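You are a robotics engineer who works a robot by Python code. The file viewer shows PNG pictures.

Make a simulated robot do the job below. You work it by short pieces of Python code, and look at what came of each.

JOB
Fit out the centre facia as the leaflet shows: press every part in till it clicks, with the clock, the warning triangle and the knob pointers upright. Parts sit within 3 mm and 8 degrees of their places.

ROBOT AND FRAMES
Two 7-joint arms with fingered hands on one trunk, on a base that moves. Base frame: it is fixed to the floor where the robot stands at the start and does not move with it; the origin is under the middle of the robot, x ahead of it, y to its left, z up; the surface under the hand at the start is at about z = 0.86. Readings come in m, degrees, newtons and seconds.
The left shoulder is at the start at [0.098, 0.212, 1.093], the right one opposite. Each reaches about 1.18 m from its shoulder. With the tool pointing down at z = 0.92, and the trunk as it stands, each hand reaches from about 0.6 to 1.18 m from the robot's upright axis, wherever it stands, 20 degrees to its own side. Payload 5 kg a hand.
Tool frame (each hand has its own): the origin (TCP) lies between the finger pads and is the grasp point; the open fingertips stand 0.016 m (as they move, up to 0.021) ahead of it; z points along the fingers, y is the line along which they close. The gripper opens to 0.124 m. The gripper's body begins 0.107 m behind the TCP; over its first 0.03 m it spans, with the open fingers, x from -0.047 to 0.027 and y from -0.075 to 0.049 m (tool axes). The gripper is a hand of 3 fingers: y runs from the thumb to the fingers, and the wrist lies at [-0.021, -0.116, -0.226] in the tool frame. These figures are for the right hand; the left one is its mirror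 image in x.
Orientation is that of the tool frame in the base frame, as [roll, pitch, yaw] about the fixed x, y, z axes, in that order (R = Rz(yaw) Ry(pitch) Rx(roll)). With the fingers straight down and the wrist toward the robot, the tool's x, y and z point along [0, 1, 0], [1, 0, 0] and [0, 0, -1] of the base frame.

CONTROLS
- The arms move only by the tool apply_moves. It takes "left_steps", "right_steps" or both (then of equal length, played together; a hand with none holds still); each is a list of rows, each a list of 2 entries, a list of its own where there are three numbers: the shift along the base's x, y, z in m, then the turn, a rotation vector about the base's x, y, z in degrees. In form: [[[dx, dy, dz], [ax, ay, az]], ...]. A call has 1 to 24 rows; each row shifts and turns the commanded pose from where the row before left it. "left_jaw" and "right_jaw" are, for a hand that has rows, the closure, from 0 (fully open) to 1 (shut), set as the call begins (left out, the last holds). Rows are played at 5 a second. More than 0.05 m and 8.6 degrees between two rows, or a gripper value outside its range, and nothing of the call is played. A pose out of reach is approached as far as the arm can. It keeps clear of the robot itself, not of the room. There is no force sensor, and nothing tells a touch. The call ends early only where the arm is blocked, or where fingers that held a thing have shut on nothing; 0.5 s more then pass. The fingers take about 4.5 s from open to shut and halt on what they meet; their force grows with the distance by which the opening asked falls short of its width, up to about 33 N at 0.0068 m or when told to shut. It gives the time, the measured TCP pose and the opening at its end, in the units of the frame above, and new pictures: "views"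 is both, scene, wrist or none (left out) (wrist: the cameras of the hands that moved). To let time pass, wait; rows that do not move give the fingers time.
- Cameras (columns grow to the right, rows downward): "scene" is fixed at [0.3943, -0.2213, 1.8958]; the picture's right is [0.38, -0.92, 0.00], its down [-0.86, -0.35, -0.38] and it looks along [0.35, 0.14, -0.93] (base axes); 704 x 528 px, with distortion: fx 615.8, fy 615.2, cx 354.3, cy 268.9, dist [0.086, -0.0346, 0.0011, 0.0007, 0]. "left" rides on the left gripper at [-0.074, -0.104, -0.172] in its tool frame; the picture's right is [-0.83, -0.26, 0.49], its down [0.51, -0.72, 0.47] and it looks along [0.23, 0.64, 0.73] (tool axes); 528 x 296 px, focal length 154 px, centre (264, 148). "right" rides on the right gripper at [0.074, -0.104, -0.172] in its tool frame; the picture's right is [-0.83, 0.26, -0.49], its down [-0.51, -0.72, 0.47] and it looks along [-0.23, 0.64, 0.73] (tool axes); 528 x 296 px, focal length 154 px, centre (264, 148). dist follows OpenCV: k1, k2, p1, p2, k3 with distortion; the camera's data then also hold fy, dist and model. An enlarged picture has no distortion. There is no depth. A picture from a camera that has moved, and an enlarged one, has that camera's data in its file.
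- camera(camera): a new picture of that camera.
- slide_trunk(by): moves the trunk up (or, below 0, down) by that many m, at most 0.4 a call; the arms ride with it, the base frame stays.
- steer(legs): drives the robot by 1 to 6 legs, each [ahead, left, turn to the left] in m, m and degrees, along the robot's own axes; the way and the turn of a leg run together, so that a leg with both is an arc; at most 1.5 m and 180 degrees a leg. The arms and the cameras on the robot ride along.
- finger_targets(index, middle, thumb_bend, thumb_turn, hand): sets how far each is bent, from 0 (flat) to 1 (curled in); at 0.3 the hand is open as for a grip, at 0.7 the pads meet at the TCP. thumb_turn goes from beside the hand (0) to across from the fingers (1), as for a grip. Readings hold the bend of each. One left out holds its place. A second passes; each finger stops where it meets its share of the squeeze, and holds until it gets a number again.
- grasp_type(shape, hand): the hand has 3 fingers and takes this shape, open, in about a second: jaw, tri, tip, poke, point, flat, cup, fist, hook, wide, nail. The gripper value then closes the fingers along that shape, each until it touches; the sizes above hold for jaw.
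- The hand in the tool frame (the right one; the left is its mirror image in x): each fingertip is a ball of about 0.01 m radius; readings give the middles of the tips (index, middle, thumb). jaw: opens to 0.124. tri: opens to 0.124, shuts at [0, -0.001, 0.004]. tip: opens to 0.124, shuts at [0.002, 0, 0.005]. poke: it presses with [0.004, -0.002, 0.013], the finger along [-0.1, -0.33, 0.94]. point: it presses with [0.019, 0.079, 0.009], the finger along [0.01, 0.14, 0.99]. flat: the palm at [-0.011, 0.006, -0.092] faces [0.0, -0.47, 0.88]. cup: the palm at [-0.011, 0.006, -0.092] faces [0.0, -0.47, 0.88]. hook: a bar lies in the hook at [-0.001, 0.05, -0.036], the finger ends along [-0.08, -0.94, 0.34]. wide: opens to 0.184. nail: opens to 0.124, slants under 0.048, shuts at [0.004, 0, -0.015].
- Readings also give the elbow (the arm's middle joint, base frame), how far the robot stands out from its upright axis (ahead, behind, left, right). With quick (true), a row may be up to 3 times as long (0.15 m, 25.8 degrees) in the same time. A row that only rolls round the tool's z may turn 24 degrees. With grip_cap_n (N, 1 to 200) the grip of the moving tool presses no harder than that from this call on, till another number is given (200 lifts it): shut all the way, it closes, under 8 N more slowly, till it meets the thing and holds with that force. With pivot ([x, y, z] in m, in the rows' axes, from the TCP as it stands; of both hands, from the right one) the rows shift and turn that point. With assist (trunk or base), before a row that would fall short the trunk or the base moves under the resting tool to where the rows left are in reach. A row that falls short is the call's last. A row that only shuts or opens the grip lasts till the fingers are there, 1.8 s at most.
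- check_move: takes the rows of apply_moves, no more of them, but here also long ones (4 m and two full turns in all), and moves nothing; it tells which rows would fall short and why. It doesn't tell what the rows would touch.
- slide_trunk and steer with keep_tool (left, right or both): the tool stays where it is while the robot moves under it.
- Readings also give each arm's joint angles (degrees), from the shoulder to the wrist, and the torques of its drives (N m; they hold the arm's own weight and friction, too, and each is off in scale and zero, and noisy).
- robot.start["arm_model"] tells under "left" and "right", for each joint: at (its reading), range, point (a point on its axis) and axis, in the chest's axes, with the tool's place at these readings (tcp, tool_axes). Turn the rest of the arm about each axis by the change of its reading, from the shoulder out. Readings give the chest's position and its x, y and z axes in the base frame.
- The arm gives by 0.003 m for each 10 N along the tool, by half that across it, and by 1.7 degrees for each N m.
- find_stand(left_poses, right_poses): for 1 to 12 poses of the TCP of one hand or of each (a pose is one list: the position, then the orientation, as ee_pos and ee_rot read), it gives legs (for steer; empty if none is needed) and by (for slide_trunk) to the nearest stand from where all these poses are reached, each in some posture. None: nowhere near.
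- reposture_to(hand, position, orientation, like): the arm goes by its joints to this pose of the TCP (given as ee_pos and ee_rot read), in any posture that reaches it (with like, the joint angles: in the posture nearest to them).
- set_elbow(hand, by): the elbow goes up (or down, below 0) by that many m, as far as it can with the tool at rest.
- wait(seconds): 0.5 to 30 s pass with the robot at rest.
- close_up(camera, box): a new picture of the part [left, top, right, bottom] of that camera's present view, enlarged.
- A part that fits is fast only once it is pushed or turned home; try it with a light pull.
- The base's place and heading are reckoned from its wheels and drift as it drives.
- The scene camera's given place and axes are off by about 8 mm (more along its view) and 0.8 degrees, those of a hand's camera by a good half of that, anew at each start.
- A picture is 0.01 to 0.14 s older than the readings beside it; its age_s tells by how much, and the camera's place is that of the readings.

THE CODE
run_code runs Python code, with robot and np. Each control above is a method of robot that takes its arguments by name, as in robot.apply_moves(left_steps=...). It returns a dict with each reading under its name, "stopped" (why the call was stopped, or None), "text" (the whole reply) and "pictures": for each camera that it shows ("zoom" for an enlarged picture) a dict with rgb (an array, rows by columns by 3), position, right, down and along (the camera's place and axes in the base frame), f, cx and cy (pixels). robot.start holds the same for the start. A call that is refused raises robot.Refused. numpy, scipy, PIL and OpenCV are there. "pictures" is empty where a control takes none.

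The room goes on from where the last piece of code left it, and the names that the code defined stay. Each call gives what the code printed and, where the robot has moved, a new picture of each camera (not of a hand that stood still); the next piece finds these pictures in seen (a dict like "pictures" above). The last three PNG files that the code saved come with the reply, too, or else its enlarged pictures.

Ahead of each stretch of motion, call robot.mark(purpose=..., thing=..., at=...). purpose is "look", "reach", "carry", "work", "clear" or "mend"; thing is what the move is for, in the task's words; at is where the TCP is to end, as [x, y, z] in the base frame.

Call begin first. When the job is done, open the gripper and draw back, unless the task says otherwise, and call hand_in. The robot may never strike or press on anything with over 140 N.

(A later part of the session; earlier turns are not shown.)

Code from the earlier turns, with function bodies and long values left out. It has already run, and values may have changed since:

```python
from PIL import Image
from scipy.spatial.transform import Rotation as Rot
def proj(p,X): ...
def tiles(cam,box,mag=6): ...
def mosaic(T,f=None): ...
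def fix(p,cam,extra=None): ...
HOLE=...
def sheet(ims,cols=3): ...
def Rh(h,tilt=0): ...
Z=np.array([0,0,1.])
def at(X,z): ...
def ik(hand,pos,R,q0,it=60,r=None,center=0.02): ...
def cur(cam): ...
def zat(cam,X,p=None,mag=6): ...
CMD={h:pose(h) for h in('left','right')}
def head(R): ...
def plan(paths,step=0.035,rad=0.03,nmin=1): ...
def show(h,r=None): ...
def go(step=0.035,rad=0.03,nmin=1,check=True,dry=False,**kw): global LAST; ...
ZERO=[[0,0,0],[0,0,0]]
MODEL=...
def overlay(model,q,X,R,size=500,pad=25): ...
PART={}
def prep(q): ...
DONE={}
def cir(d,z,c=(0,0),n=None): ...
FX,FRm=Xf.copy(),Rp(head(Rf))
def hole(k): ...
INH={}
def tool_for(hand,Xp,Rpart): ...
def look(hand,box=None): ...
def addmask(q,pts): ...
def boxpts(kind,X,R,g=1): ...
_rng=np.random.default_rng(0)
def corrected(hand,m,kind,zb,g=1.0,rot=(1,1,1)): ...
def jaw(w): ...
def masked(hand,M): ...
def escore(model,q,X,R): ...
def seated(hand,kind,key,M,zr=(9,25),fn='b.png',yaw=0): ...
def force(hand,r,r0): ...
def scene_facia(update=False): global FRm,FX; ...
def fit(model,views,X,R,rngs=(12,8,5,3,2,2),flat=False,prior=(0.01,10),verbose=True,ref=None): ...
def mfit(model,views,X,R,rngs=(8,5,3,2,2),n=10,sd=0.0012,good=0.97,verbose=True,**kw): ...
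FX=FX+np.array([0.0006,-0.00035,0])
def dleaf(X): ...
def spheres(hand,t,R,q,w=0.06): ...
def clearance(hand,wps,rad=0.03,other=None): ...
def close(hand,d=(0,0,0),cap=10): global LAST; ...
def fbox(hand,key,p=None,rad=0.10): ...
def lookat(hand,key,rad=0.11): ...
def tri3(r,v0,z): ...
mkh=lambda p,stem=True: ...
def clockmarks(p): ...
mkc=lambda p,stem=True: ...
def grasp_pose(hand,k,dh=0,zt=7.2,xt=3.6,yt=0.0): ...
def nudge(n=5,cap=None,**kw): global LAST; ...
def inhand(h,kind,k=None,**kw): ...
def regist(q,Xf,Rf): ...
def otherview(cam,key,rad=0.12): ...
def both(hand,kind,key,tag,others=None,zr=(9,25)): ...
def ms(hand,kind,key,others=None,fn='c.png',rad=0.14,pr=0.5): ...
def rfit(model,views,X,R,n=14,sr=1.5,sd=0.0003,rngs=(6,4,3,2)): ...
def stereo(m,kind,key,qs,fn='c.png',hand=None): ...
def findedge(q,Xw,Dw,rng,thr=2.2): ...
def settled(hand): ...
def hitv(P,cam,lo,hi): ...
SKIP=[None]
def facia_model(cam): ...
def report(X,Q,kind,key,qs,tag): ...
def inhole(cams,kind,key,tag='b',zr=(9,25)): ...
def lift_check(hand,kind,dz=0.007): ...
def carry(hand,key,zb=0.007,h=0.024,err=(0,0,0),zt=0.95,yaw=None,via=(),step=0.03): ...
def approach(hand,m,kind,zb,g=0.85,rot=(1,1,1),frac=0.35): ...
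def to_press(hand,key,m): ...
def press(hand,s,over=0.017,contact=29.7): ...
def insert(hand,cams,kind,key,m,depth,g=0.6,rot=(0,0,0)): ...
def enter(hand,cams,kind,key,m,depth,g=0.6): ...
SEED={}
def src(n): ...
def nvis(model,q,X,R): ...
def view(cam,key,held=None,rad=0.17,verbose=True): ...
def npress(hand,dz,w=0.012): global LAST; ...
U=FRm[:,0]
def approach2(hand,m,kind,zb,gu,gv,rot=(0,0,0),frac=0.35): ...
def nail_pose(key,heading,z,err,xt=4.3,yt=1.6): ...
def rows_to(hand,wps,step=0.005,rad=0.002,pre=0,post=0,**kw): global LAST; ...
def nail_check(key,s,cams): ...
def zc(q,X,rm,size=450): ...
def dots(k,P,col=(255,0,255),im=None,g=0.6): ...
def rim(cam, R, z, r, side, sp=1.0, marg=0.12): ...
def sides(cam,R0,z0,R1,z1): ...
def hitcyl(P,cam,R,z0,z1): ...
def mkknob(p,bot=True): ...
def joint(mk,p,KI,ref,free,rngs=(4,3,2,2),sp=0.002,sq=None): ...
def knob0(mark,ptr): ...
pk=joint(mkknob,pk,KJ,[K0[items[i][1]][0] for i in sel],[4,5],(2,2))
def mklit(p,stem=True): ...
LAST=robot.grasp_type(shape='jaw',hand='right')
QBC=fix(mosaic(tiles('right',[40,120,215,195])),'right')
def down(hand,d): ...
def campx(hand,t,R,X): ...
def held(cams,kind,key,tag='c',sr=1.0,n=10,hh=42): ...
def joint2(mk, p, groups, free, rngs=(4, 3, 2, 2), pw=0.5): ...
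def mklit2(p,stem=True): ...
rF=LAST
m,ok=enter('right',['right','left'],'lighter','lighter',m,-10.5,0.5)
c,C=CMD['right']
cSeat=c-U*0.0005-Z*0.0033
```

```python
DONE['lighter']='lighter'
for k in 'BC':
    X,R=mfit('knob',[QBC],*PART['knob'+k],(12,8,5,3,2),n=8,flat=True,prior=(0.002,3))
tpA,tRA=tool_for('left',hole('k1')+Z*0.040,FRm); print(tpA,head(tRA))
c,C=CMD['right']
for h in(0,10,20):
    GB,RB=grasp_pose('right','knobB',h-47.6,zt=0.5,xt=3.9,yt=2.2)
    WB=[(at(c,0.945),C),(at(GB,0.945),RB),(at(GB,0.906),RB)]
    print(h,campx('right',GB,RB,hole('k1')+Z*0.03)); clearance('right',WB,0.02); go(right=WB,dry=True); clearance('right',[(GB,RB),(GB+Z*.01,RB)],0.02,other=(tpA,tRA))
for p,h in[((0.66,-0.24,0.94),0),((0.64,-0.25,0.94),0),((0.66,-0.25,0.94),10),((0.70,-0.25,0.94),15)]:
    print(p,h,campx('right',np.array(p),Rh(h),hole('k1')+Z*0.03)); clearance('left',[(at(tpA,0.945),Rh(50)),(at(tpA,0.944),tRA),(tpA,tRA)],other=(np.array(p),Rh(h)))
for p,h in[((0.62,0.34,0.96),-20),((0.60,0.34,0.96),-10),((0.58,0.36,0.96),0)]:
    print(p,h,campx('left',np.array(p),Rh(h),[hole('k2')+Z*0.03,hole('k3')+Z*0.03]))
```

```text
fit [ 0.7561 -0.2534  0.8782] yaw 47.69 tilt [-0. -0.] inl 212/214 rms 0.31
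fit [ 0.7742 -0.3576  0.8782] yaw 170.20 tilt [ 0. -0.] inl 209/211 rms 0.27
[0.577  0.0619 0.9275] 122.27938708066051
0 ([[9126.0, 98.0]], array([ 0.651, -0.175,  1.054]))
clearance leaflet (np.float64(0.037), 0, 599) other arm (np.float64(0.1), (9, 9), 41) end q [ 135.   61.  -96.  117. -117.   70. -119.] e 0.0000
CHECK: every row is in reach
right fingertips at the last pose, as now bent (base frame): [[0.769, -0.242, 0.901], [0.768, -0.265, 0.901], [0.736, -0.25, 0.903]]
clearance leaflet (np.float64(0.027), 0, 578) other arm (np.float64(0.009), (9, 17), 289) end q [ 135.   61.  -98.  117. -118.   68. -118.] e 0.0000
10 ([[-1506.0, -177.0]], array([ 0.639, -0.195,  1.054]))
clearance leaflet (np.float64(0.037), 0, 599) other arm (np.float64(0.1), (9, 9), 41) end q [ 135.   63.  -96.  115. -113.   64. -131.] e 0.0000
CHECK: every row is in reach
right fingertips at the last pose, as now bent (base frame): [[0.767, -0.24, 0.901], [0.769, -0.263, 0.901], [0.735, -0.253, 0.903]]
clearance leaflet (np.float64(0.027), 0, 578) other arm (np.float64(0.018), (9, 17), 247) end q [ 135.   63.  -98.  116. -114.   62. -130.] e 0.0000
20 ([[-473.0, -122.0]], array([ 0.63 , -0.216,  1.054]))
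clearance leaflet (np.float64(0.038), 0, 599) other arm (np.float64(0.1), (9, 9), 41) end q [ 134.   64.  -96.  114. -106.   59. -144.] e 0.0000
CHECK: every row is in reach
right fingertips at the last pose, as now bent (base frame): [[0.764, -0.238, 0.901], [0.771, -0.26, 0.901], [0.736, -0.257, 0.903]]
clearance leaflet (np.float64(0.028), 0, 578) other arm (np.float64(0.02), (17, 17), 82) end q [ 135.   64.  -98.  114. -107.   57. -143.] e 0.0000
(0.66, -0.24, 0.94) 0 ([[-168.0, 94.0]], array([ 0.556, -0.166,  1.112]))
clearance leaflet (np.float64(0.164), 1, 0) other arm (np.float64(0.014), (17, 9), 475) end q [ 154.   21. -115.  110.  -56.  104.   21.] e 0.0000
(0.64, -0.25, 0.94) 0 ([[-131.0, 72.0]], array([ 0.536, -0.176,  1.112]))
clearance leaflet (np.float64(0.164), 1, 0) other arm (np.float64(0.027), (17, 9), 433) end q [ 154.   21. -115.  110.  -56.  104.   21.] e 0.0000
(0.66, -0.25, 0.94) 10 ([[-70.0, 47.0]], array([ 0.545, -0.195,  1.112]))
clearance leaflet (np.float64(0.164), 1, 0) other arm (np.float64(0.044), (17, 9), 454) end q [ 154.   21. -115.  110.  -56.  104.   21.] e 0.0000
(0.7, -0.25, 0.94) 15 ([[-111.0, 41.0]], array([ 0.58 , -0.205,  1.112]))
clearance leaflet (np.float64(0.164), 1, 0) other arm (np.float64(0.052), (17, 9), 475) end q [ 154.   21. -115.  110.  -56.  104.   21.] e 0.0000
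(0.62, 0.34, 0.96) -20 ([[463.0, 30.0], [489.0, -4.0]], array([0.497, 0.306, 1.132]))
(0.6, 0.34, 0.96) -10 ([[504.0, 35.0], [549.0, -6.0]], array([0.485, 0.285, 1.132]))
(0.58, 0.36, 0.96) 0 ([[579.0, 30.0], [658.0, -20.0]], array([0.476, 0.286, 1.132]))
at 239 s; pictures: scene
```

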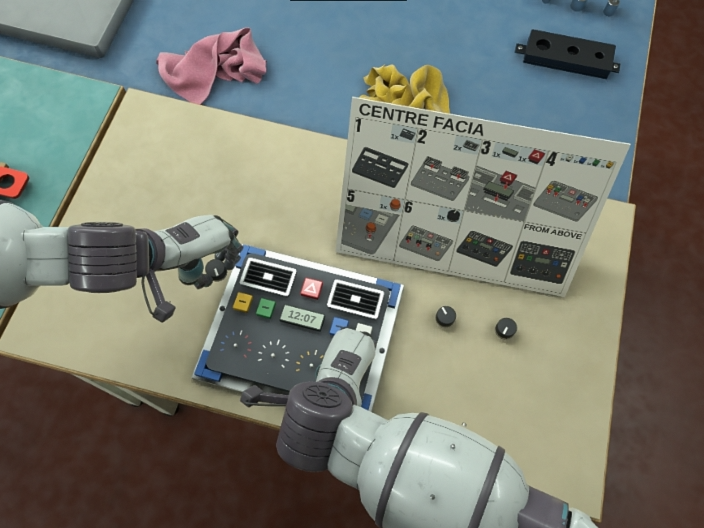

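```python
def sync_clear(paths,step=0.03,rad=0.02):
    rows=plan(paths,step,rad,1); st={h:[CMD[h][0].copy(),CMD[h][1],np.array(LAST[h+'_joint angles'])] for h in('left','right')}; out=[]
    for i in range(len(list(rows.values())[0])):
        S={}
        for h in st:
            if h in paths:
                d,w=rows[h+'_steps'][i]; st[h][0]=st[h][0]+d; st[h][1]=Rot.from_rotvec(np.radians(w)).as_matrix()@st[h][1]; st[h][2]=ik(h,*st[h],15)[0]
            S[h]=spheres(h,*st[h],0.045)
        d=np.linalg.norm(S['left'][0][:,None]-S['right'][0][None],axis=2)-S['left'][1][:,None]-S['right'][1][None]
        out.append([d.min()]+[(dleaf(S[h][0])-S[h][1]).min() for h in st])
    out=np.array(out); print('rows',len(out),'arms',out[:,0].round(2),'leaflet',out[:,1:].min(0).round(3),'q',[st[h][2].round(0) for h in st]); return out.min(0)
GC,RC=grasp_pose('right','knobC',18-170.1,zt=0.0,xt=3.9,yt=2.2)
robot.mark(purpose='clear',thing='lighter plug',at=[0.595,-0.14,0.942])
c,C=CMD['right']
rows_to('right',[(at(c,0.928),C),(np.array([0.593,-0.137,0.942]),Rh(-3))],step=0.015,rad=0.008,pre=3,right_jaw=jaw(0.046))
settled('right')
HOLE['tmp']=(-120,100)
qr=view('right','tmp',rad=0.3); ql=view('left','tmp',rad=0.3)
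# wider mosaics with the same registration
def wide(cam,k,X):
    z=mosaic([zat(cam,X+d) for d in(Z*0.015,-Z*0.015)]); q=fix(z,cam) if cam=='scene' else masked(cam,z)[0]; return regist(q,*SEED[cam])
t,R=ql['tool']; x,Q=INH['left']; XA=t+R@x
q1=wide('left',ql,XA-Z*0.01); q2=wide('right',qr,XA-Z*0.01)
X1,Q1=rfit('knob',[q1],XA,R@Q,n=4,sr=.5); X2,Q2=rfit('knob',[q1,q2],XA,R@Q,n=12,sr=.7,sd=0.0006,rngs=(9,6,4,3,2))
for X_,Q_ in((X1,Q1),(X2,Q2)): print((R.T@(X_-t)*1e3).round(2),np.degrees(Rot.from_matrix(R.T@Q_@Q.T).as_rotvec()).round(2))
Image.fromarray(sheet([overlay('knob',k,X2,Q2,600,45) for k in(q1,q2)],2)).save('c.png')
```

```text
right t 242.3 pos [ 0.5915 -0.1376  0.9437] head -2.9 err mm [-1.5 -0.6  1.7] deg [ 0.19 -0.21  0.1 ] open 0.0458 stopped None
   tips [[9.1, 31.8, 4.6], [-15.3, 32.6, 4.7], [-0.3, -35.1, 2.8]] bend [0.55, 0.55, 0.56, 1.0]
   q [149.1, 55.2, -103.4, 139.2, -114.2, 81.9, -90.6] tau [21.05, -12.71, 14.92, -3.2, -1.32, 0.04, 0.35]
right settled [ 0.5934 -0.1372  0.9423] err mm [ 0.4 -0.2  0.3] deg [ 0.23 -0.09  0.14]
fit [ 0.5796 -0.0028  0.8848] yaw 6.04 tilt [-0.1 -0.1] inl 1295/1339 rms 0.28
    of 1368 tries 1
fit [ 0.5794 -0.0032  0.886 ] yaw 6.07 tilt [ 0.12 -0.03] inl 1312/1376 rms 0.29
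    of 1412 tries 1
  starts [116, 116, 115, 115]
fit [0.6727 0.1392 0.9397] yaw -136.27 tilt [-0.85 -0.76] inl 116/127 rms 0.21
  starts [272, 272, 272, 272, 272, 272, 272, 272, 272, 272, 272, 128]
fit [0.6724 0.1392 0.9405] yaw -136.31 tilt [-0.38 -0.26] inl 273/320 rms 0.32
[4.55 2.94 1.9 ] [-0.67  0.51 -0.03]
[4.45 2.61 1.14] [-0.41 -0.13  0.01]
at 242 s; pictures: scene, right, c.png
```

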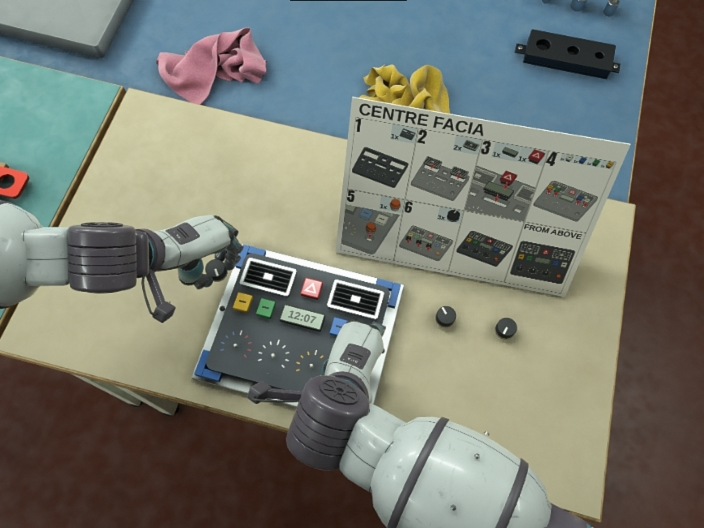

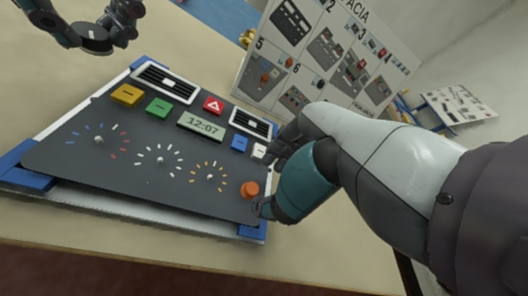

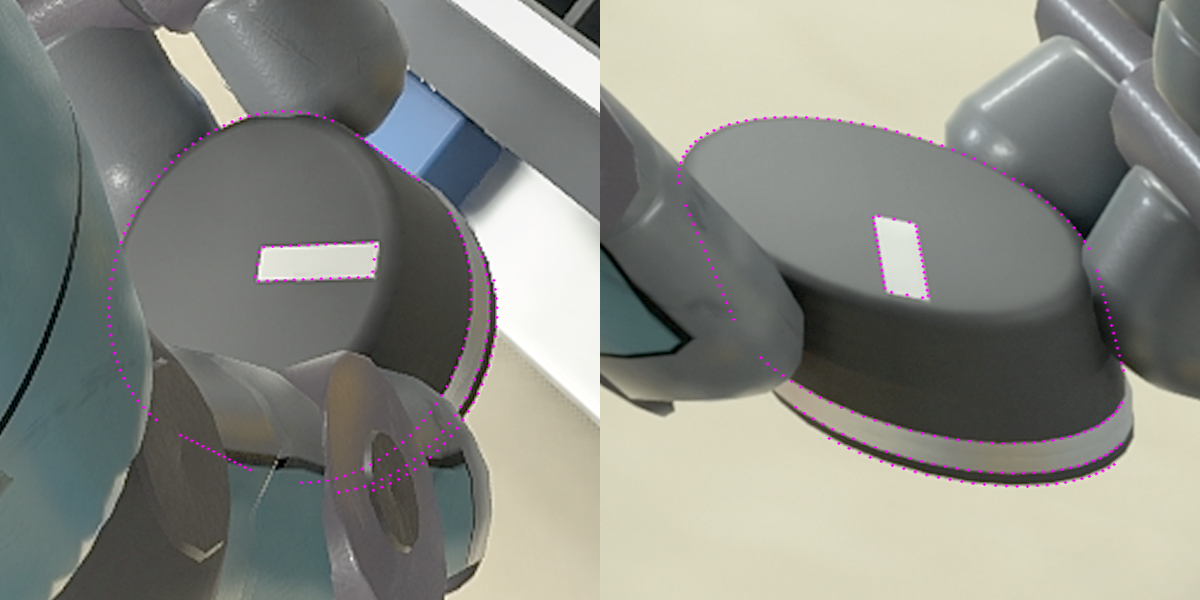

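```python
INH['left']=(R.T@(X2-t),R.T@Q2); INHA=INH['left']; del HOLE['tmp']
pk2=pk*0.996; MODEL['knob']=mkknob(pk2); MODEL['knob_cap']=mkknob(pk2,False)
tpA,tRA=tool_for('left',hole('k1')+Z*0.0385,FRm)
WL=[(np.array([0.62,0.115,0.942]),Rh(50)),(at(tpA,0.941),tRA),(tpA,tRA)]
WR=[(at(GC,0.944),RC),(at(GC,0.906),RC)]
sync_clear({'left':WL,'right':WR},0.03,0.015); go(left=WL,right=WR,step=0.03,rad=0.015,dry=True)
for p,h in[((0.60,0.27,0.95),-15),((0.62,0.27,0.95),-15),((0.62,0.27,0.98),-10),((0.62,0.29,1.0),-10)]:
    print(p,h,campx('left',np.array(p),Rh(h),[hole('k2')+Z*0.03,hole('k3')+Z*0.03]))
```

```text
rows 24 arms [0.11 0.11 0.1  0.1  0.1  0.1  0.1  0.1  0.11 0.11 0.12 0.13 0.14 0.14 0.14 0.15 0.15 0.16 0.16 0.17 0.17 0.17 0.18 0.17] leaflet [0.173 0.043] q [array([ 153.,   22., -115.,  111.,  -56.,  104.,   21.]), array([ 134.,   70.,  -95.,  107., -100.,   57., -157.])]
CHECK: every row is in reach
left fingertips at the last pose, as now bent (base frame): [[0.571, 0.082, 0.923], [0.551, 0.071, 0.923], [0.589, 0.04, 0.924]]
right fingertips at the last pose, as now bent (base frame): [[0.799, -0.337, 0.901], [0.807, -0.358, 0.901], [0.738, -0.365, 0.903]]
(0.6, 0.27, 0.95) -15 ([[433.0, 62.0], [467.0, 25.0]], array([0.48 , 0.225, 1.122]))
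(0.62, 0.27, 0.95) -15 ([[453.0, 65.0], [488.0, 26.0]], array([0.5  , 0.225, 1.122]))
(0.62, 0.27, 0.98) -10 ([[464.0, 92.0], [506.0, 54.0]], array([0.505, 0.215, 1.152]))
(0.62, 0.29, 1.0) -10 ([[471.0, 93.0], [511.0, 57.0]], array([0.505, 0.235, 1.172]))
at 242 s; pictures: scene
```

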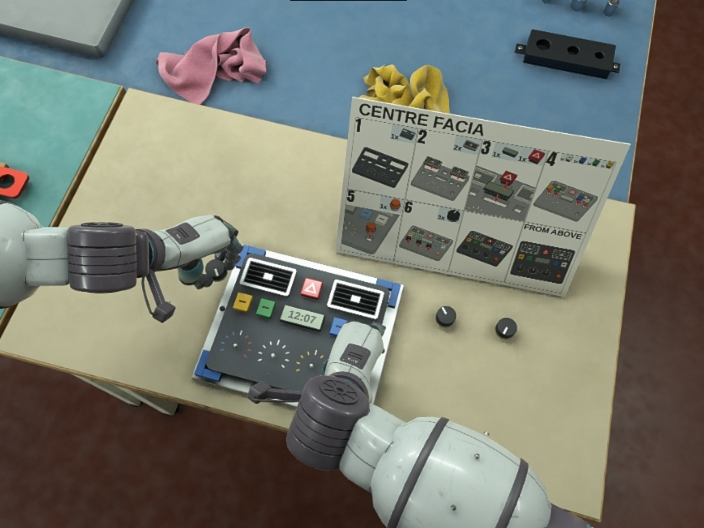

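```python
robot.mark(purpose='carry',thing='knob',at=(tpA-Z*0.016).tolist())
go(left=WL,right=WR,step=0.03,rad=0.015)
m=held(['left','scene'],'knob','k1',sr=.5)
def by_hand(m,key,inh):
    X=m['t']+m['R']@inh[0]; Q=m['R']@inh[1]; print('  from in-hand pose:'); return report(X,Q,'knob',key,m['qs'],None)
m2=by_hand(m,'k1',INHA)
mR=inhand('right','knob','knobC',flat=True)
```

```text
left t 247.8 pos [0.5772 0.0612 0.9266] head 122.5 err mm [ 0.8 -1.5  1.4] deg [ 0.05 -0.23  0.21] open 0.0236 stopped None
   tips [[-9.3, 21.7, 5.2], [15.5, 22.1, 5.3], [0.5, -24.2, 3.9]] bend [0.62, 0.62, 0.63, 1.0]
   q [152.4, 21.8, -113.0, 110.2, -56.8, 105.5, 22.2] tau [32.23, 0.92, 10.04, -1.71, 0.21, 0.78, 0.01]
right t 247.8 pos [ 0.7695 -0.3533  0.905 ] head 17.6 err mm [-1.8  1.2 -1. ] deg [-0.03  0.1  -0.38] open 0.0458 stopped None
   tips [[9.1, 31.8, 4.6], [-15.3, 32.6, 4.7], [-0.3, -35.1, 2.8]] bend [0.55, 0.55, 0.56, 1.0]
   q [141.8, 69.3, -105.0, 107.4, -99.0, 54.0, -155.7] tau [22.89, -14.52, 19.15, -1.71, -0.56, -1.01, 0.46]
left settled [0.578  0.0623 0.9251] err mm [ 1.6 -0.4 -0.1] deg [ 0.11 -0.23  0.1 ]
fit [ 0.5764 -0.0049  0.8853] yaw 6.08 tilt [-0.14 -0.1 ] inl 316/374 rms 0.30
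    of 733 tries 24
fit [ 0.5778 -0.0033  0.8855] yaw 6.08 tilt [-0. -0.] inl 546/632 rms 0.33
    of 1055 tries 24
  starts [138, 136, 136, 135, 135, 135, 134, 134, 134, 133]
fit [0.5749 0.0635 0.9237] yaw 6.31 tilt [-0.   -0.64] inl 136/162 rms 0.25
 == k1 top [-0.53  3.67 38.12] bottom [-0.77  3.7  16.12] rot [0.07 0.63 0.31] | in tool [4.28 3.   1.55] TCP rel [ 0.27  8.82 39.71]
    in-hand change [-0.17  0.38  0.41] [-0.57 -0.26 -0.29] arm err uvz [-0.11  3.68  0.03]
  from in-hand pose:
 == k1 top [-0.11  3.68 38.52] bottom [-0.11  3.72 16.52] rot [0.09 0.01 0.02] | in tool [4.45 2.61 1.14] TCP rel [ 0.27  8.82 39.71]
right settled [ 0.77   -0.3528  0.9038] err mm [-1.3  1.7 -2.2] deg [-0.11  0.28 -0.19]
fit [ 0.7752 -0.3566  0.8777] yaw 169.96 tilt [-0.  0.] inl 172/173 rms 0.13
 in tool [-5.22  3.92 26.01] slip [-1.63  1.3  21.26]
at 248 s; pictures: scene, right, left, c.png, right.png
```

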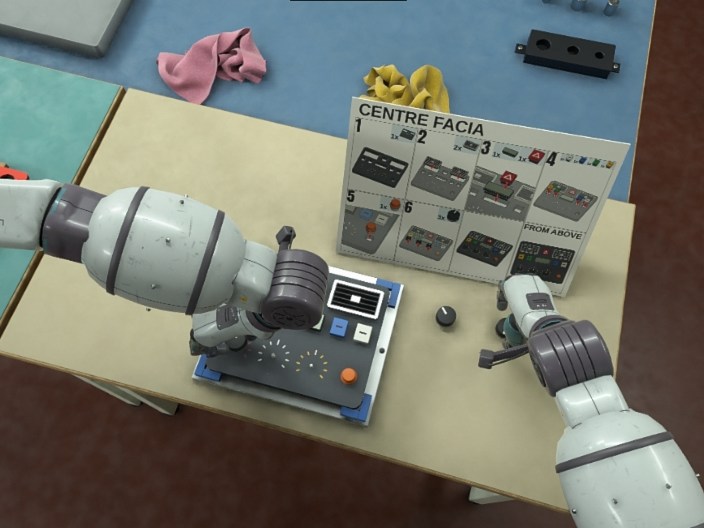

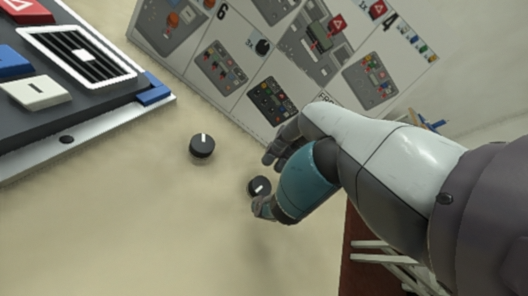

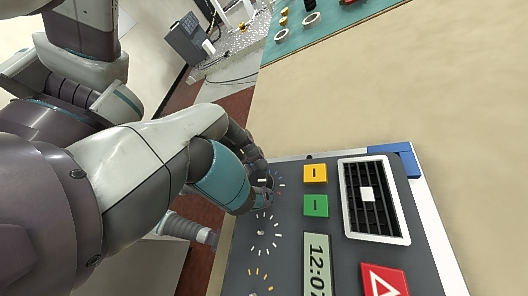

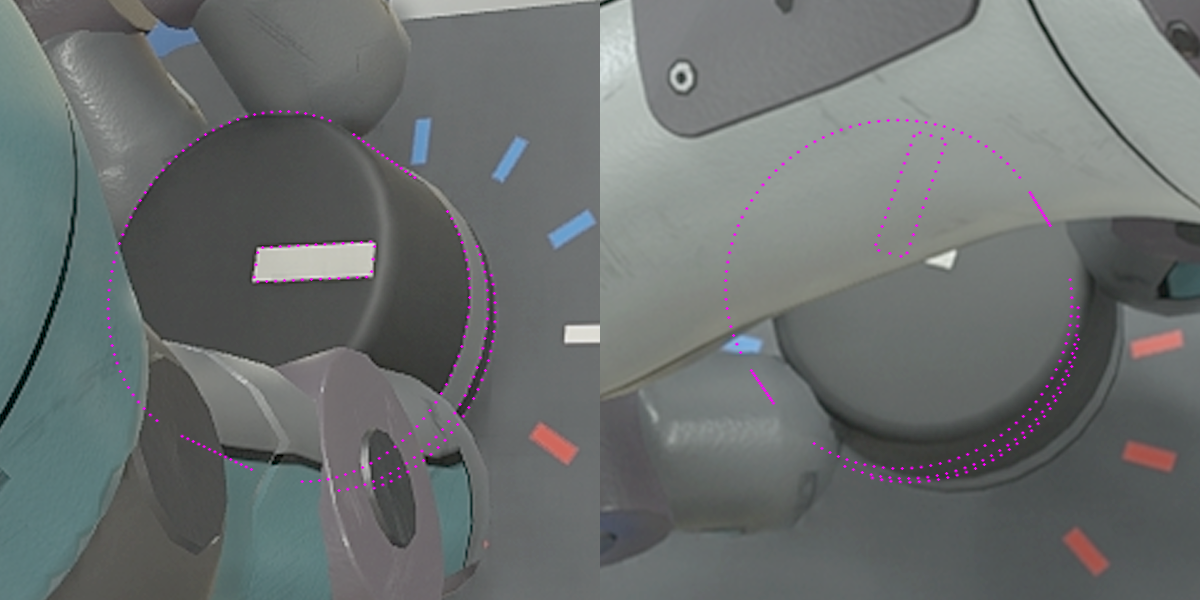

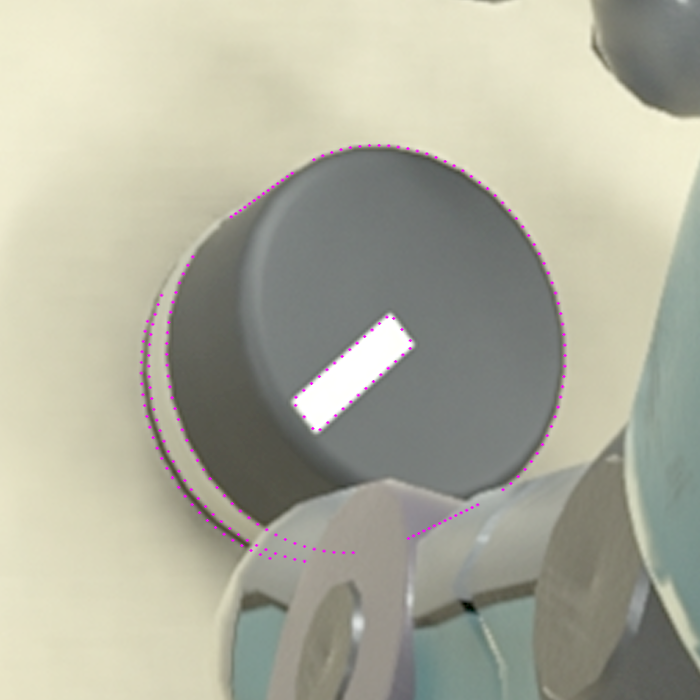

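```python
def view(cam,key,held=None,rad=0.17,verbose=True,sd=0.003):
    p=cur(cam); q=fix(p,cam); g=np.array([[u,v,z] for u in np.linspace(-107,163,28) for v in np.linspace(-48,172,23) for z in(0,42)])
    g=g[np.linalg.norm(g[:,:2]-HOLE[key],axis=1)<np.where(g[:,2]>0,45,rad*1e3)]; P=FX+g@FRm.T/1e3; P=P[(P-q['position'])@q['along']>0.05]; u=proj(q,P)
    H_,W_=p['rgb'].shape[:2]; u=u[(u[:,0]>-10)&(u[:,0]<W_+10)&(u[:,1]>-10)&(u[:,1]<H_+10)]
    M=mosaic(tiles(cam,[u[:,0].min()-4,u[:,1].min()-4,u[:,0].max()+4,u[:,1].max()+4])); t=R=None
    if cam=='scene': q=fix(M,cam); q['mask']=np.zeros(q['rgb'].shape[:2],np.uint8)
    else: q,t,R=masked(cam,M)
    prep(q); q2=dict(q); q2['mask']=q['mask'].copy()
    addmask(q2,proj(q,hole(key)+np.array([e[0] for z in(0,held or 11) for e in cir(38,z,n=12)])@FRm.T/1e3))
    SKIP[0]=key; pr=([.002,.002,.00002],[.003,.003,1]) if cam=='scene' else (0.004,0.2); best=None; N=nvis('facia',q2,FX,FRm)
    for i in range(8 if cam=='scene' else 40):
        X0,R0=SEED.get(cam,(FX,FRm)) if i<2 else (FX+_rng.normal(size=3)*np.array([1,1,.4])*(sd if cam!='scene' else 0.0005)*(i>2),FRm)
        a,b=fit('facia',[q2],X0,R0,(4,3,2) if i==0 else (14,9,6,4,3,2) if i%2 else (9,6,4,3,2),prior=pr,ref=(FX,FRm),verbose=False); sc=fit.inl.sum()
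        if best is None or sc>best[0]: best=(sc,a,b,len(fit.inl))
        if best[0]/max(best[3],1)>0.87 and (cam=='scene' or best[0]>0.7*N or (i>15 and best[0]>0.55*N)): break
    Xf,Rf=fit('facia',[q2],best[1],best[2],(2,2),prior=pr,ref=(FX,FRm),verbose=verbose); SEED[cam]=(Xf,Rf)
    if verbose: print('    of',N,'tries',i+1)
    k=regist(q,Xf,Rf)
    if t is not None: A=FRm@Rf.T; k['tool']=(FX+A@(t-Xf),A@R)
    return k
INH['left']=INHA; SEED['left']=(SEED['left'][0]-U*0.004,SEED['left'][1])
m=held(['left','scene'],'knob','k1',sr=.5); m2=by_hand(m,'k1',INHA)
k=m['qs'][0]; E=MODEL['facia']((k['position']-FX)@FRm*1e3); Image.fromarray(dots(k,FX+np.array([e[0] for e in E])@FRm.T/1e3)).save('a.png')
```

```text
left settled [0.578  0.0623 0.9251] err mm [ 1.6 -0.4 -0.1] deg [ 0.11 -0.23  0.1 ]
fit [0.5758 0.0001 0.8851] yaw 6.02 tilt [-0.16  0.06] inl 680/730 rms 0.35
    of 749 tries 1
fit [ 0.5778 -0.0033  0.8855] yaw 6.08 tilt [-0. -0.] inl 551/643 rms 0.33
    of 1077 tries 8
  starts [238, 237, 237, 237, 237, 236, 236, 235, 234, 210]
fit [0.5754 0.0584 0.9241] yaw 6.20 tilt [-0.   -0.56] inl 235/260 rms 0.28
 == k1 top [ 4.57  3.65 38.54] bottom [ 4.36  3.67 16.55] rot [0.06 0.56 0.2 ] | in tool [4.24 2.99 1.5 ] TCP rel [ 5.38  8.77 40.09]
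    in-hand change [-0.21  0.38  0.36] [-0.37 -0.15 -0.12] arm err uvz [5.   3.63 0.41]
  from in-hand pose:
 == k1 top [ 5.    3.63 38.9 ] bottom [ 4.94  3.66 16.9 ] rot [0.09 0.16 0.08] | in tool [4.45 2.61 1.14] TCP rel [ 5.38  8.77 40.09]
at 248 s; pictures: c.png, a.png
```

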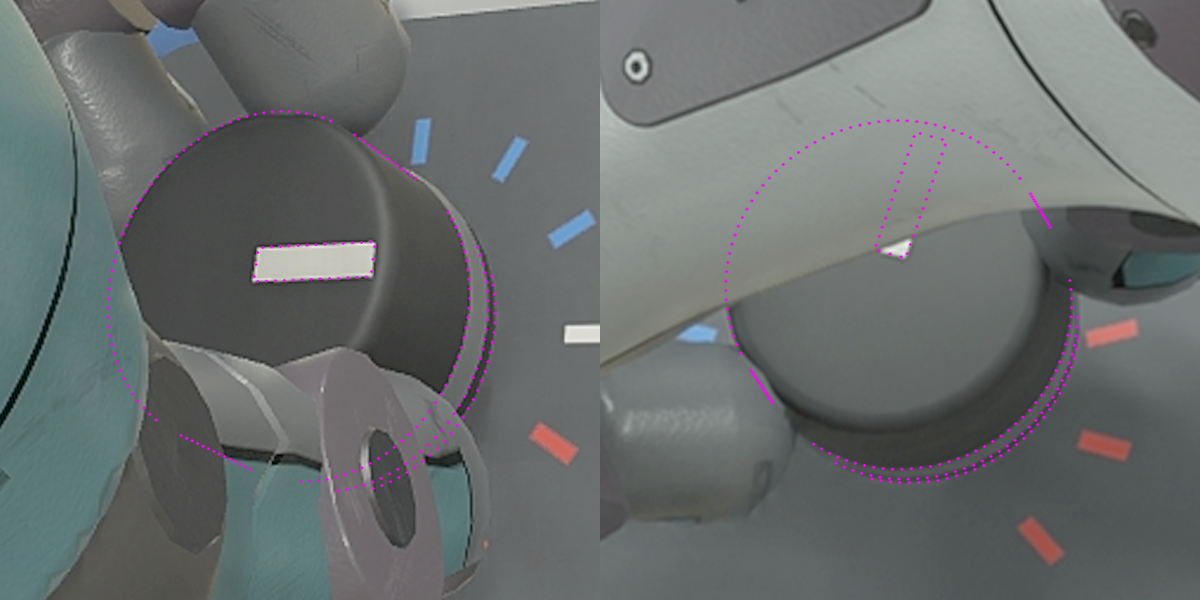

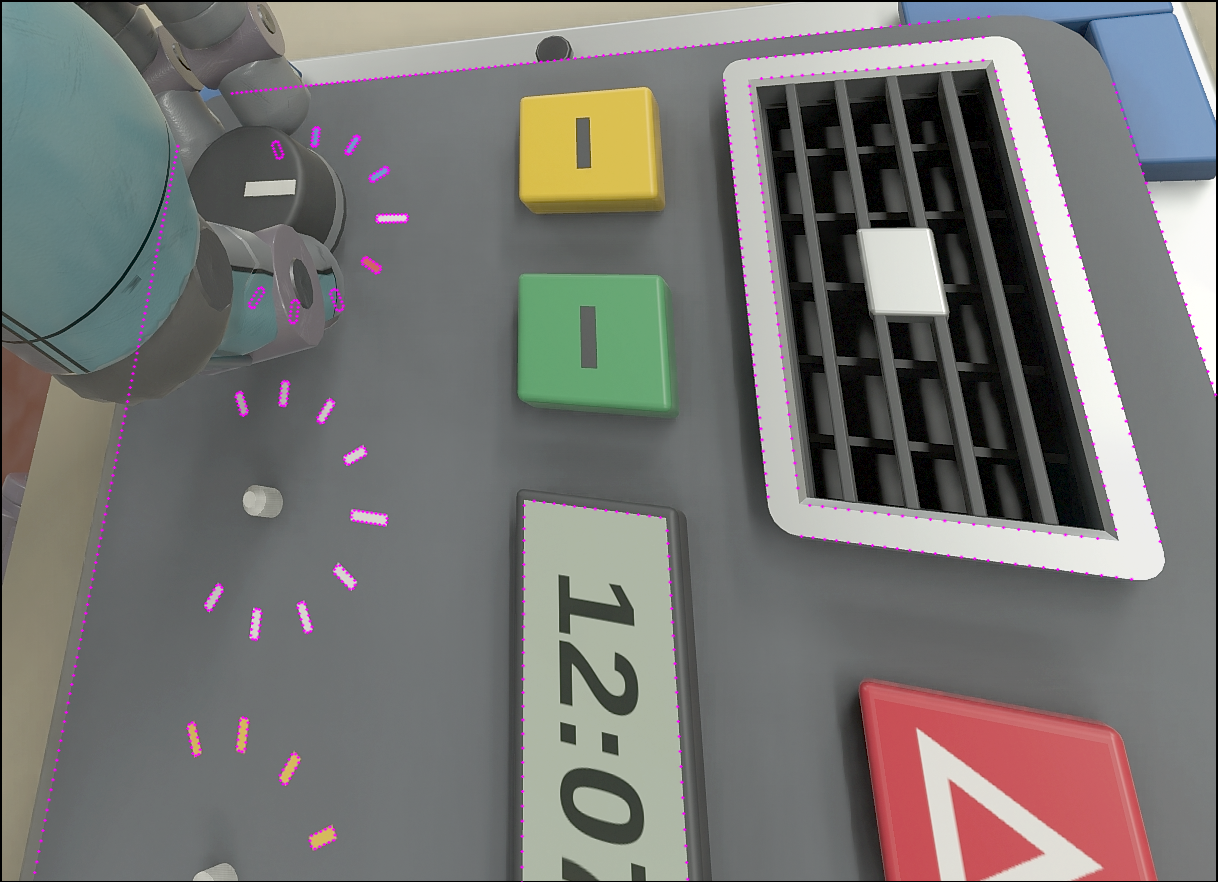

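```python
PART['knobC']=(mR['X'],mR['Q'])
tp,tR=corrected('left',m,'knob',11.8,0.9,(0,0.6,0)); c,C=CMD['left']
go(left=[(at(tp,c[2]-0.0015),tR),(tp,tR)],right=down('right',(-0.8,1.0,25.6)),step=0.008,rad=0.001,check=False)
m=held(['left','scene'],'knob','k1',sr=.5,n=6)
mR=inhand('right','knob','knobC',flat=True)
```

```text
left t 249.2 pos [0.5723 0.0634 0.9225] head 122.4 err mm [-0.4 -3.   2. ] deg [ 0.35 -0.2   0.12] open 0.0236 stopped None
   tips [[-9.3, 21.7, 5.2], [15.5, 22.1, 5.3], [0.5, -24.2, 3.9]] bend [0.62, 0.62, 0.63, 1.0]
   q [152.2, 22.2, -113.2, 111.0, -57.1, 105.1, 22.6] tau [31.61, 0.13, 9.69, -3.01, 0.24, 0.95, 0.08]
right t 249.2 pos [ 0.7717 -0.3544  0.8821] head 17.6 err mm [-0.8  0.6  1.7] deg [-0.06  0.19 -0.38] open 0.0458 stopped None
   tips [[9.1, 31.8, 4.6], [-15.3, 32.6, 4.7], [-0.3, -35.1, 2.8]] bend [0.55, 0.55, 0.56, 1.0]
   q [140.9, 69.2, -107.0, 107.1, -100.4, 51.4, -155.1] tau [22.9, -14.07, 19.0, -2.07, -0.57, -0.96, 0.39]
left settled [0.5733 0.0628 0.9216] err mm [ 0.6 -3.6  1.1] deg [ 0.31 -0.15  0.21]
fit [ 0.5749 -0.0019  0.8856] yaw 6.16 tilt [-0.14  0.17] inl 646/725 rms 0.34
    of 745 tries 2
fit [ 0.5778 -0.0033  0.8855] yaw 6.08 tilt [-0. -0.] inl 545/634 rms 0.32
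    of 1077 tries 8
  starts [242, 242, 241, 241, 240, 239]
fit [0.5717 0.0608 0.9202] yaw 5.97 tilt [-0.14 -0.58] inl 239/265 rms 0.29
 == k1 top [ 1.8   0.25 34.65] bottom [ 1.59  0.33 12.65] rot [ 0.2   0.57 -0.03] | in tool [4.24 3.   1.45] TCP rel [ 2.62  5.37 36.14]
    in-hand change [-0.    0.01 -0.05] [ 0.07 -0.14  0.19] arm err uvz [6.29 3.54 1.21]
right settled [ 0.7725 -0.3536  0.8813] err mm [0.  1.3 0.9] deg [-0.11  0.16 -0.16]
fit [ 0.7757 -0.356   0.8801] yaw 170.04 tilt [-0.  0.] inl 163/163 rms 0.19
 in tool [-3.19  2.31  1.21] slip [  2.03  -1.6  -24.79]
at 249 s; pictures: scene, right, left, c.png, right.png
```

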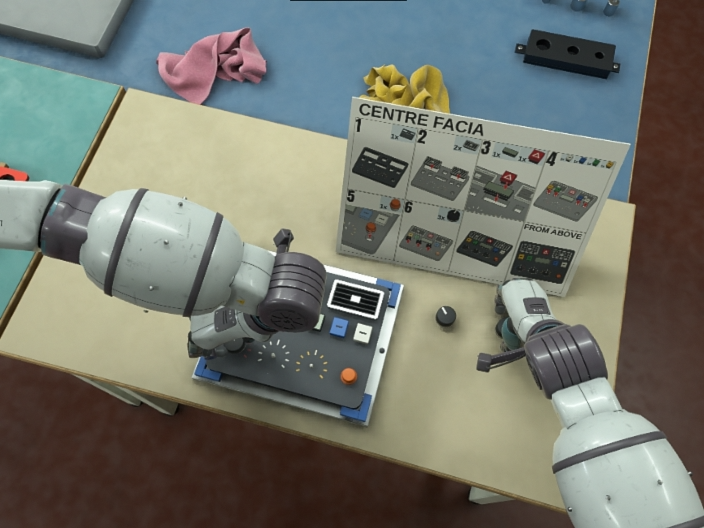

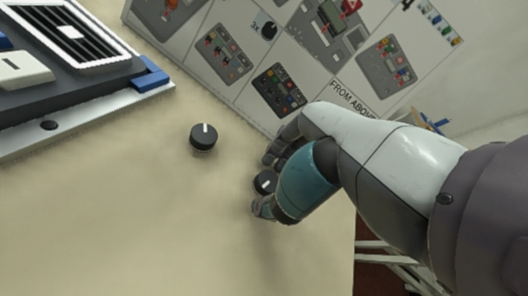

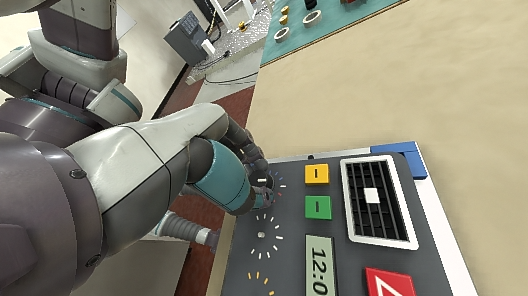

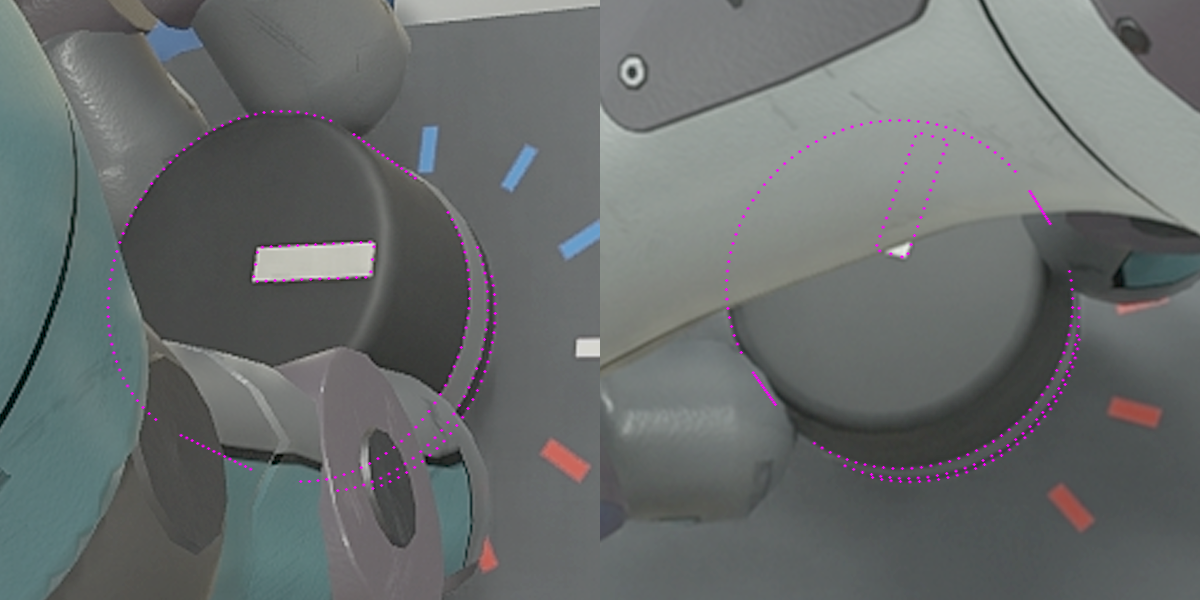

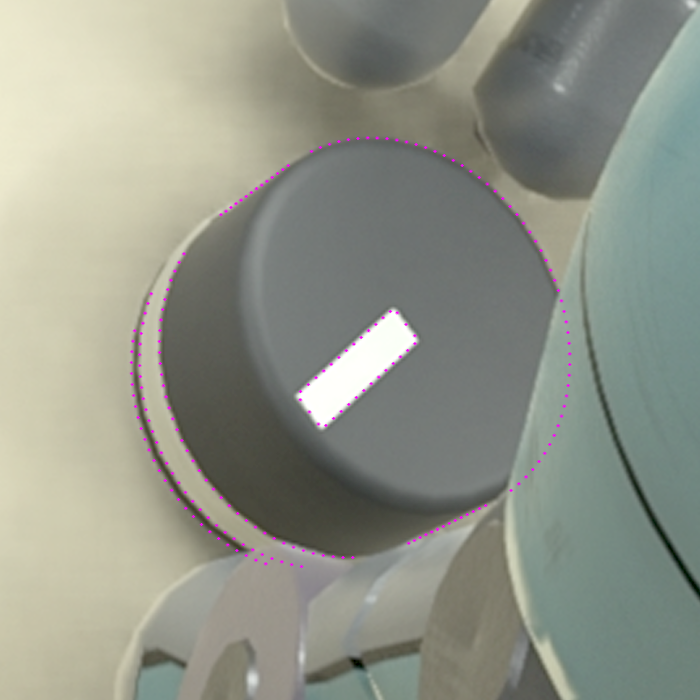

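```python
tp,tR=corrected('left',m,'knob',10.8,0.65,(0,0,0)); c,C=CMD['left']
rows=plan({'left':[(at(tp,c[2]-0.0005),tR),(tp,tR)]},0.01,0.0005,4)
LAST=robot.apply_moves(**rows,right_steps=[ZERO]*len(rows['left_steps']),right_jaw=1.0,grip_cap_n=10); CMD['left']=(tp,tR); show('left'); show('right')
m=held(['left','scene'],'knob','k1',sr=.5,n=6)
mR=inhand('right','knob')
```

```text
left t 251.2 pos [0.5715 0.0649 0.9213] head 122.4 err mm [-0.9 -2.5  2.7] deg [ 0.35 -0.2   0.12] open 0.0236 stopped None
   tips [[-9.3, 21.7, 5.2], [15.5, 22.1, 5.3], [0.5, -24.2, 3.9]] bend [0.62, 0.62, 0.63, 1.0]
   q [152.2, 22.4, -113.2, 111.3, -57.2, 105.1, 22.6] tau [31.92, 0.22, 10.48, -1.69, 0.26, 0.9, -0.02]
right t 251.2 pos [ 0.7719 -0.3543  0.882 ] head 17.6 err mm [-0.6  0.7  1.6] deg [-0.03  0.1  -0.38] open 0.0259 stopped None
   tips [[8.8, 21.1, 4.9], [-15.2, 20.7, 5.5], [-0.5, -25.6, 4.5]] bend [0.63, 0.63, 0.61, 1.0]
   q [140.9, 69.2, -106.9, 107.1, -100.4, 51.4, -155.1] tau [23.69, -13.18, 19.3, -2.0, -0.45, -0.77, 0.47]
left settled [0.5709 0.0653 0.9197] err mm [-1.5 -2.1  1.1] deg [ 0.33 -0.15  0.18]
fit [ 0.5732 -0.0013  0.8849] yaw 6.14 tilt [-0.13  0.13] inl 640/716 rms 0.34
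    of 747 tries 2
fit [ 0.5778 -0.0033  0.8855] yaw 6.08 tilt [-0. -0.] inl 553/629 rms 0.32
    of 1077 tries 1
  starts [233, 232, 232, 231, 231, 230]
fit [0.571  0.0628 0.919 ] yaw 6.15 tilt [-0.12 -0.82] inl 233/265 rms 0.29
 == k1 top [-0.21 -0.27 33.45] bottom [-0.52 -0.19 11.45] rot [0.2  0.81 0.16] | in tool [4.26 2.99 1.49] TCP rel [ 0.59  4.86 34.98]
    in-hand change [ 0.02 -0.01  0.03] [-0.23 -0.11 -0.19] arm err uvz [5.29 3.24 1.89]
right settled [ 0.7727 -0.3536  0.8812] err mm [0.2 1.4 0.8] deg [-0.1   0.17 -0.16]
fit [ 0.7775 -0.3565  0.8776] yaw 170.07 tilt [-0.04  0.47] inl 115/135 rms 0.26
 in tool [-4.19  3.73  3.62] slip [-1.    1.42  2.41]
at 251 s; pictures: scene, right, c.png, right.png
```

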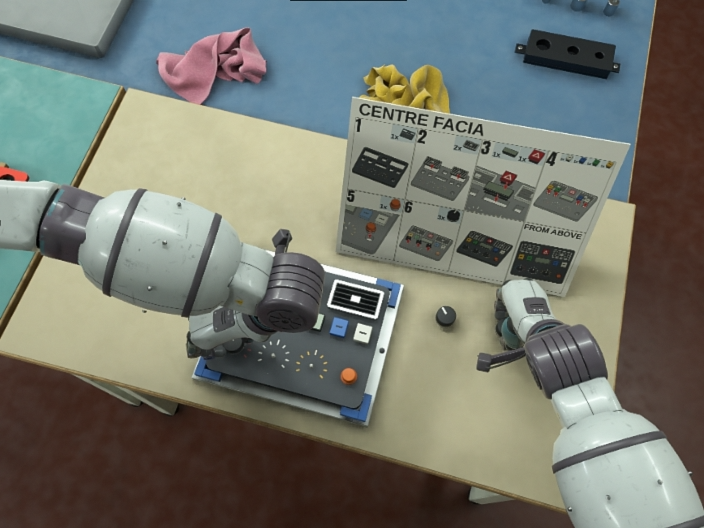

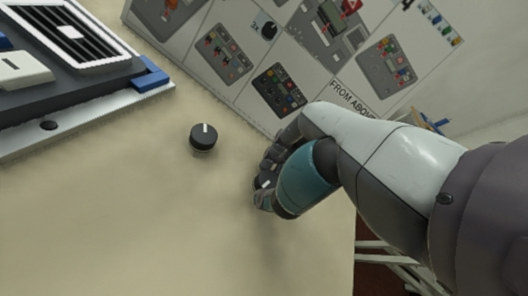

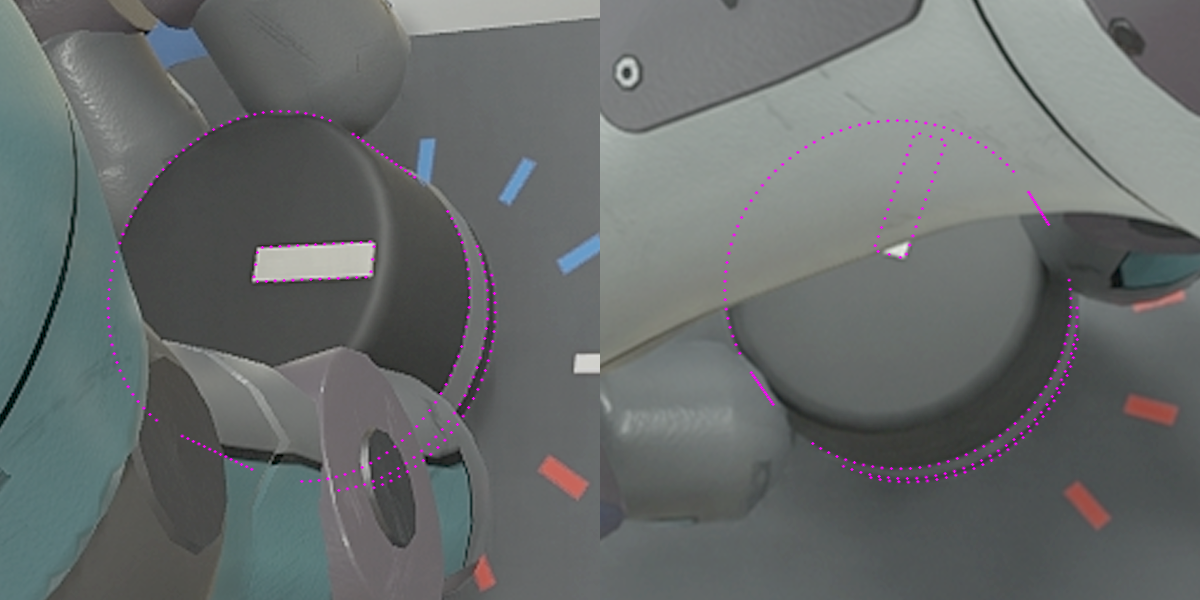

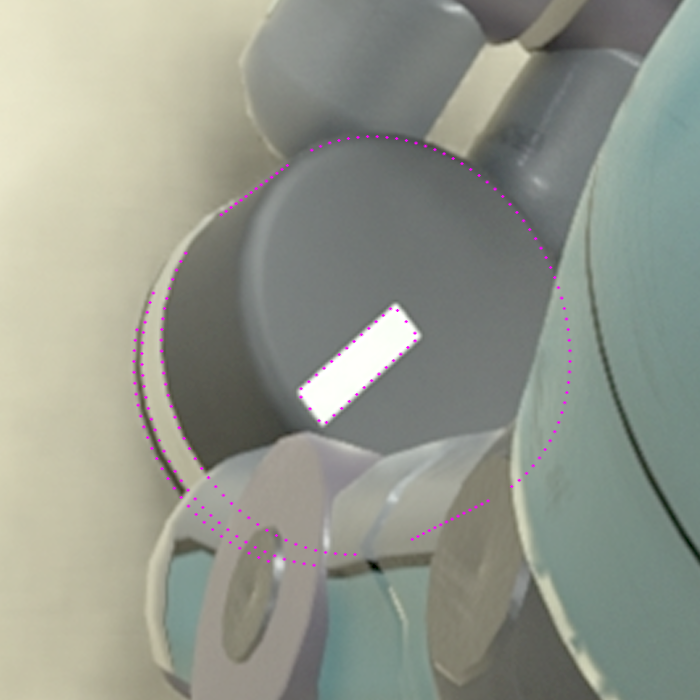

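```python
def knob_on(hand,cams,key,m,g=0.3):
    r1=LAST; r=approach(hand,m,'knob',7.0,g,(0,0,0),0.15); F=force(hand,r,r1); m=held(cams,'knob',key,n=4,sr=.5)
    if not(m['bot'][2]<7.9 and F[2]>-3): print('CAUGHT?'); return m,False
    r=approach(hand,m,'knob',3.5,0.3,(0,0,0),0.15); force(hand,r,r1); m=held(cams,'knob',key,n=4,sr=.5); return m,True
rF=LAST
m,ok=knob_on('left',['left','scene'],'k1',m)
```

```text
left t 252.2 pos [0.5721 0.0665 0.9172] head 122.4 err mm [-0.4 -0.8  3. ] deg [ 0.35 -0.2   0.12] open 0.0241 stopped None
   tips [[-9.3, 21.7, 5.2], [15.8, 23.4, 4.9], [0.5, -24.2, 3.9]] bend [0.62, 0.62, 0.63, 1.0]
   q [151.8, 22.3, -113.4, 111.3, -57.5, 104.9, 22.7] tau [32.03, 0.4, 9.37, -2.31, 0.14, 0.82, 0.12]
   force on world N [ 0.7  0.5 -1. ]
left settled [0.5742 0.0642 0.9169] err mm [ 1.8 -3.1  2.7] deg [ 0.37 -0.13  0.17]
fit [ 0.5764 -0.0019  0.886 ] yaw 6.13 tilt [-0.13  0.11] inl 631/708 rms 0.33
    of 734 tries 8
fit [ 0.5778 -0.0033  0.8855] yaw 6.08 tilt [-0. -0.] inl 545/614 rms 0.32
    of 1077 tries 1
  starts [234, 231, 230, 230]
fit [0.5708 0.0621 0.9152] yaw 5.29 tilt [-0.35 -0.77] inl 232/267 rms 0.26
 == k1 top [ 0.4  -0.54 29.62] bottom [ 0.12 -0.37  7.63] rot [ 0.43  0.73 -0.7 ] | in tool [4.59 3.13 1.37] TCP rel [ 1.18  4.95 31.04]
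    in-hand change [ 0.33  0.14 -0.11] [ 0.21 -0.17  0.86] arm err uvz [5.72 3.27 2.41]
left t 253.2 pos [0.5724 0.0634 0.9125] head 122.5 err mm [-0.2 -3.9  2.5] deg [ 0.43 -0.15  0.22] open 0.0239 stopped None
   tips [[-9.3, 21.7, 5.2], [15.8, 23.4, 4.9], [0.4, -22.7, 4.2]] bend [0.62, 0.61, 0.63, 1.0]
   q [151.8, 22.0, -113.9, 111.2, -57.6, 104.3, 22.7] tau [32.52, 0.61, 9.86, -2.2, 0.24, 0.69, -0.09]
   force on world N [ 0.4 -0.4 -0.3]
left settled [0.5743 0.0642 0.9107] err mm [ 1.8 -3.1  0.7] deg [ 0.32 -0.24  0.1 ]
fit [ 0.5764 -0.0012  0.8846] yaw 6.04 tilt [-0.22  0.18] inl 621/711 rms 0.33
    of 716 tries 1
fit [ 0.5778 -0.0033  0.8855] yaw 6.08 tilt [-0. -0.] inl 544/617 rms 0.31
    of 1077 tries 1
  starts [225, 225, 225, 224]
fit [0.5706 0.0616 0.9104] yaw 4.84 tilt [-1.87 -1.89] inl 225/268 rms 0.24
 == k1 top [ 0.92 -0.77 24.91] bottom [0.28 0.02 2.94] rot [ 2.04  1.7  -1.13] | in tool [4.7  3.35 1.34] TCP rel [ 1.85  4.92 26.3 ]
    in-hand change [ 0.11  0.22 -0.03] [-0.14 -1.85  0.45] arm err uvz [6.43 3.13 1.79]
at 253 s; pictures: scene, left, c.png
```

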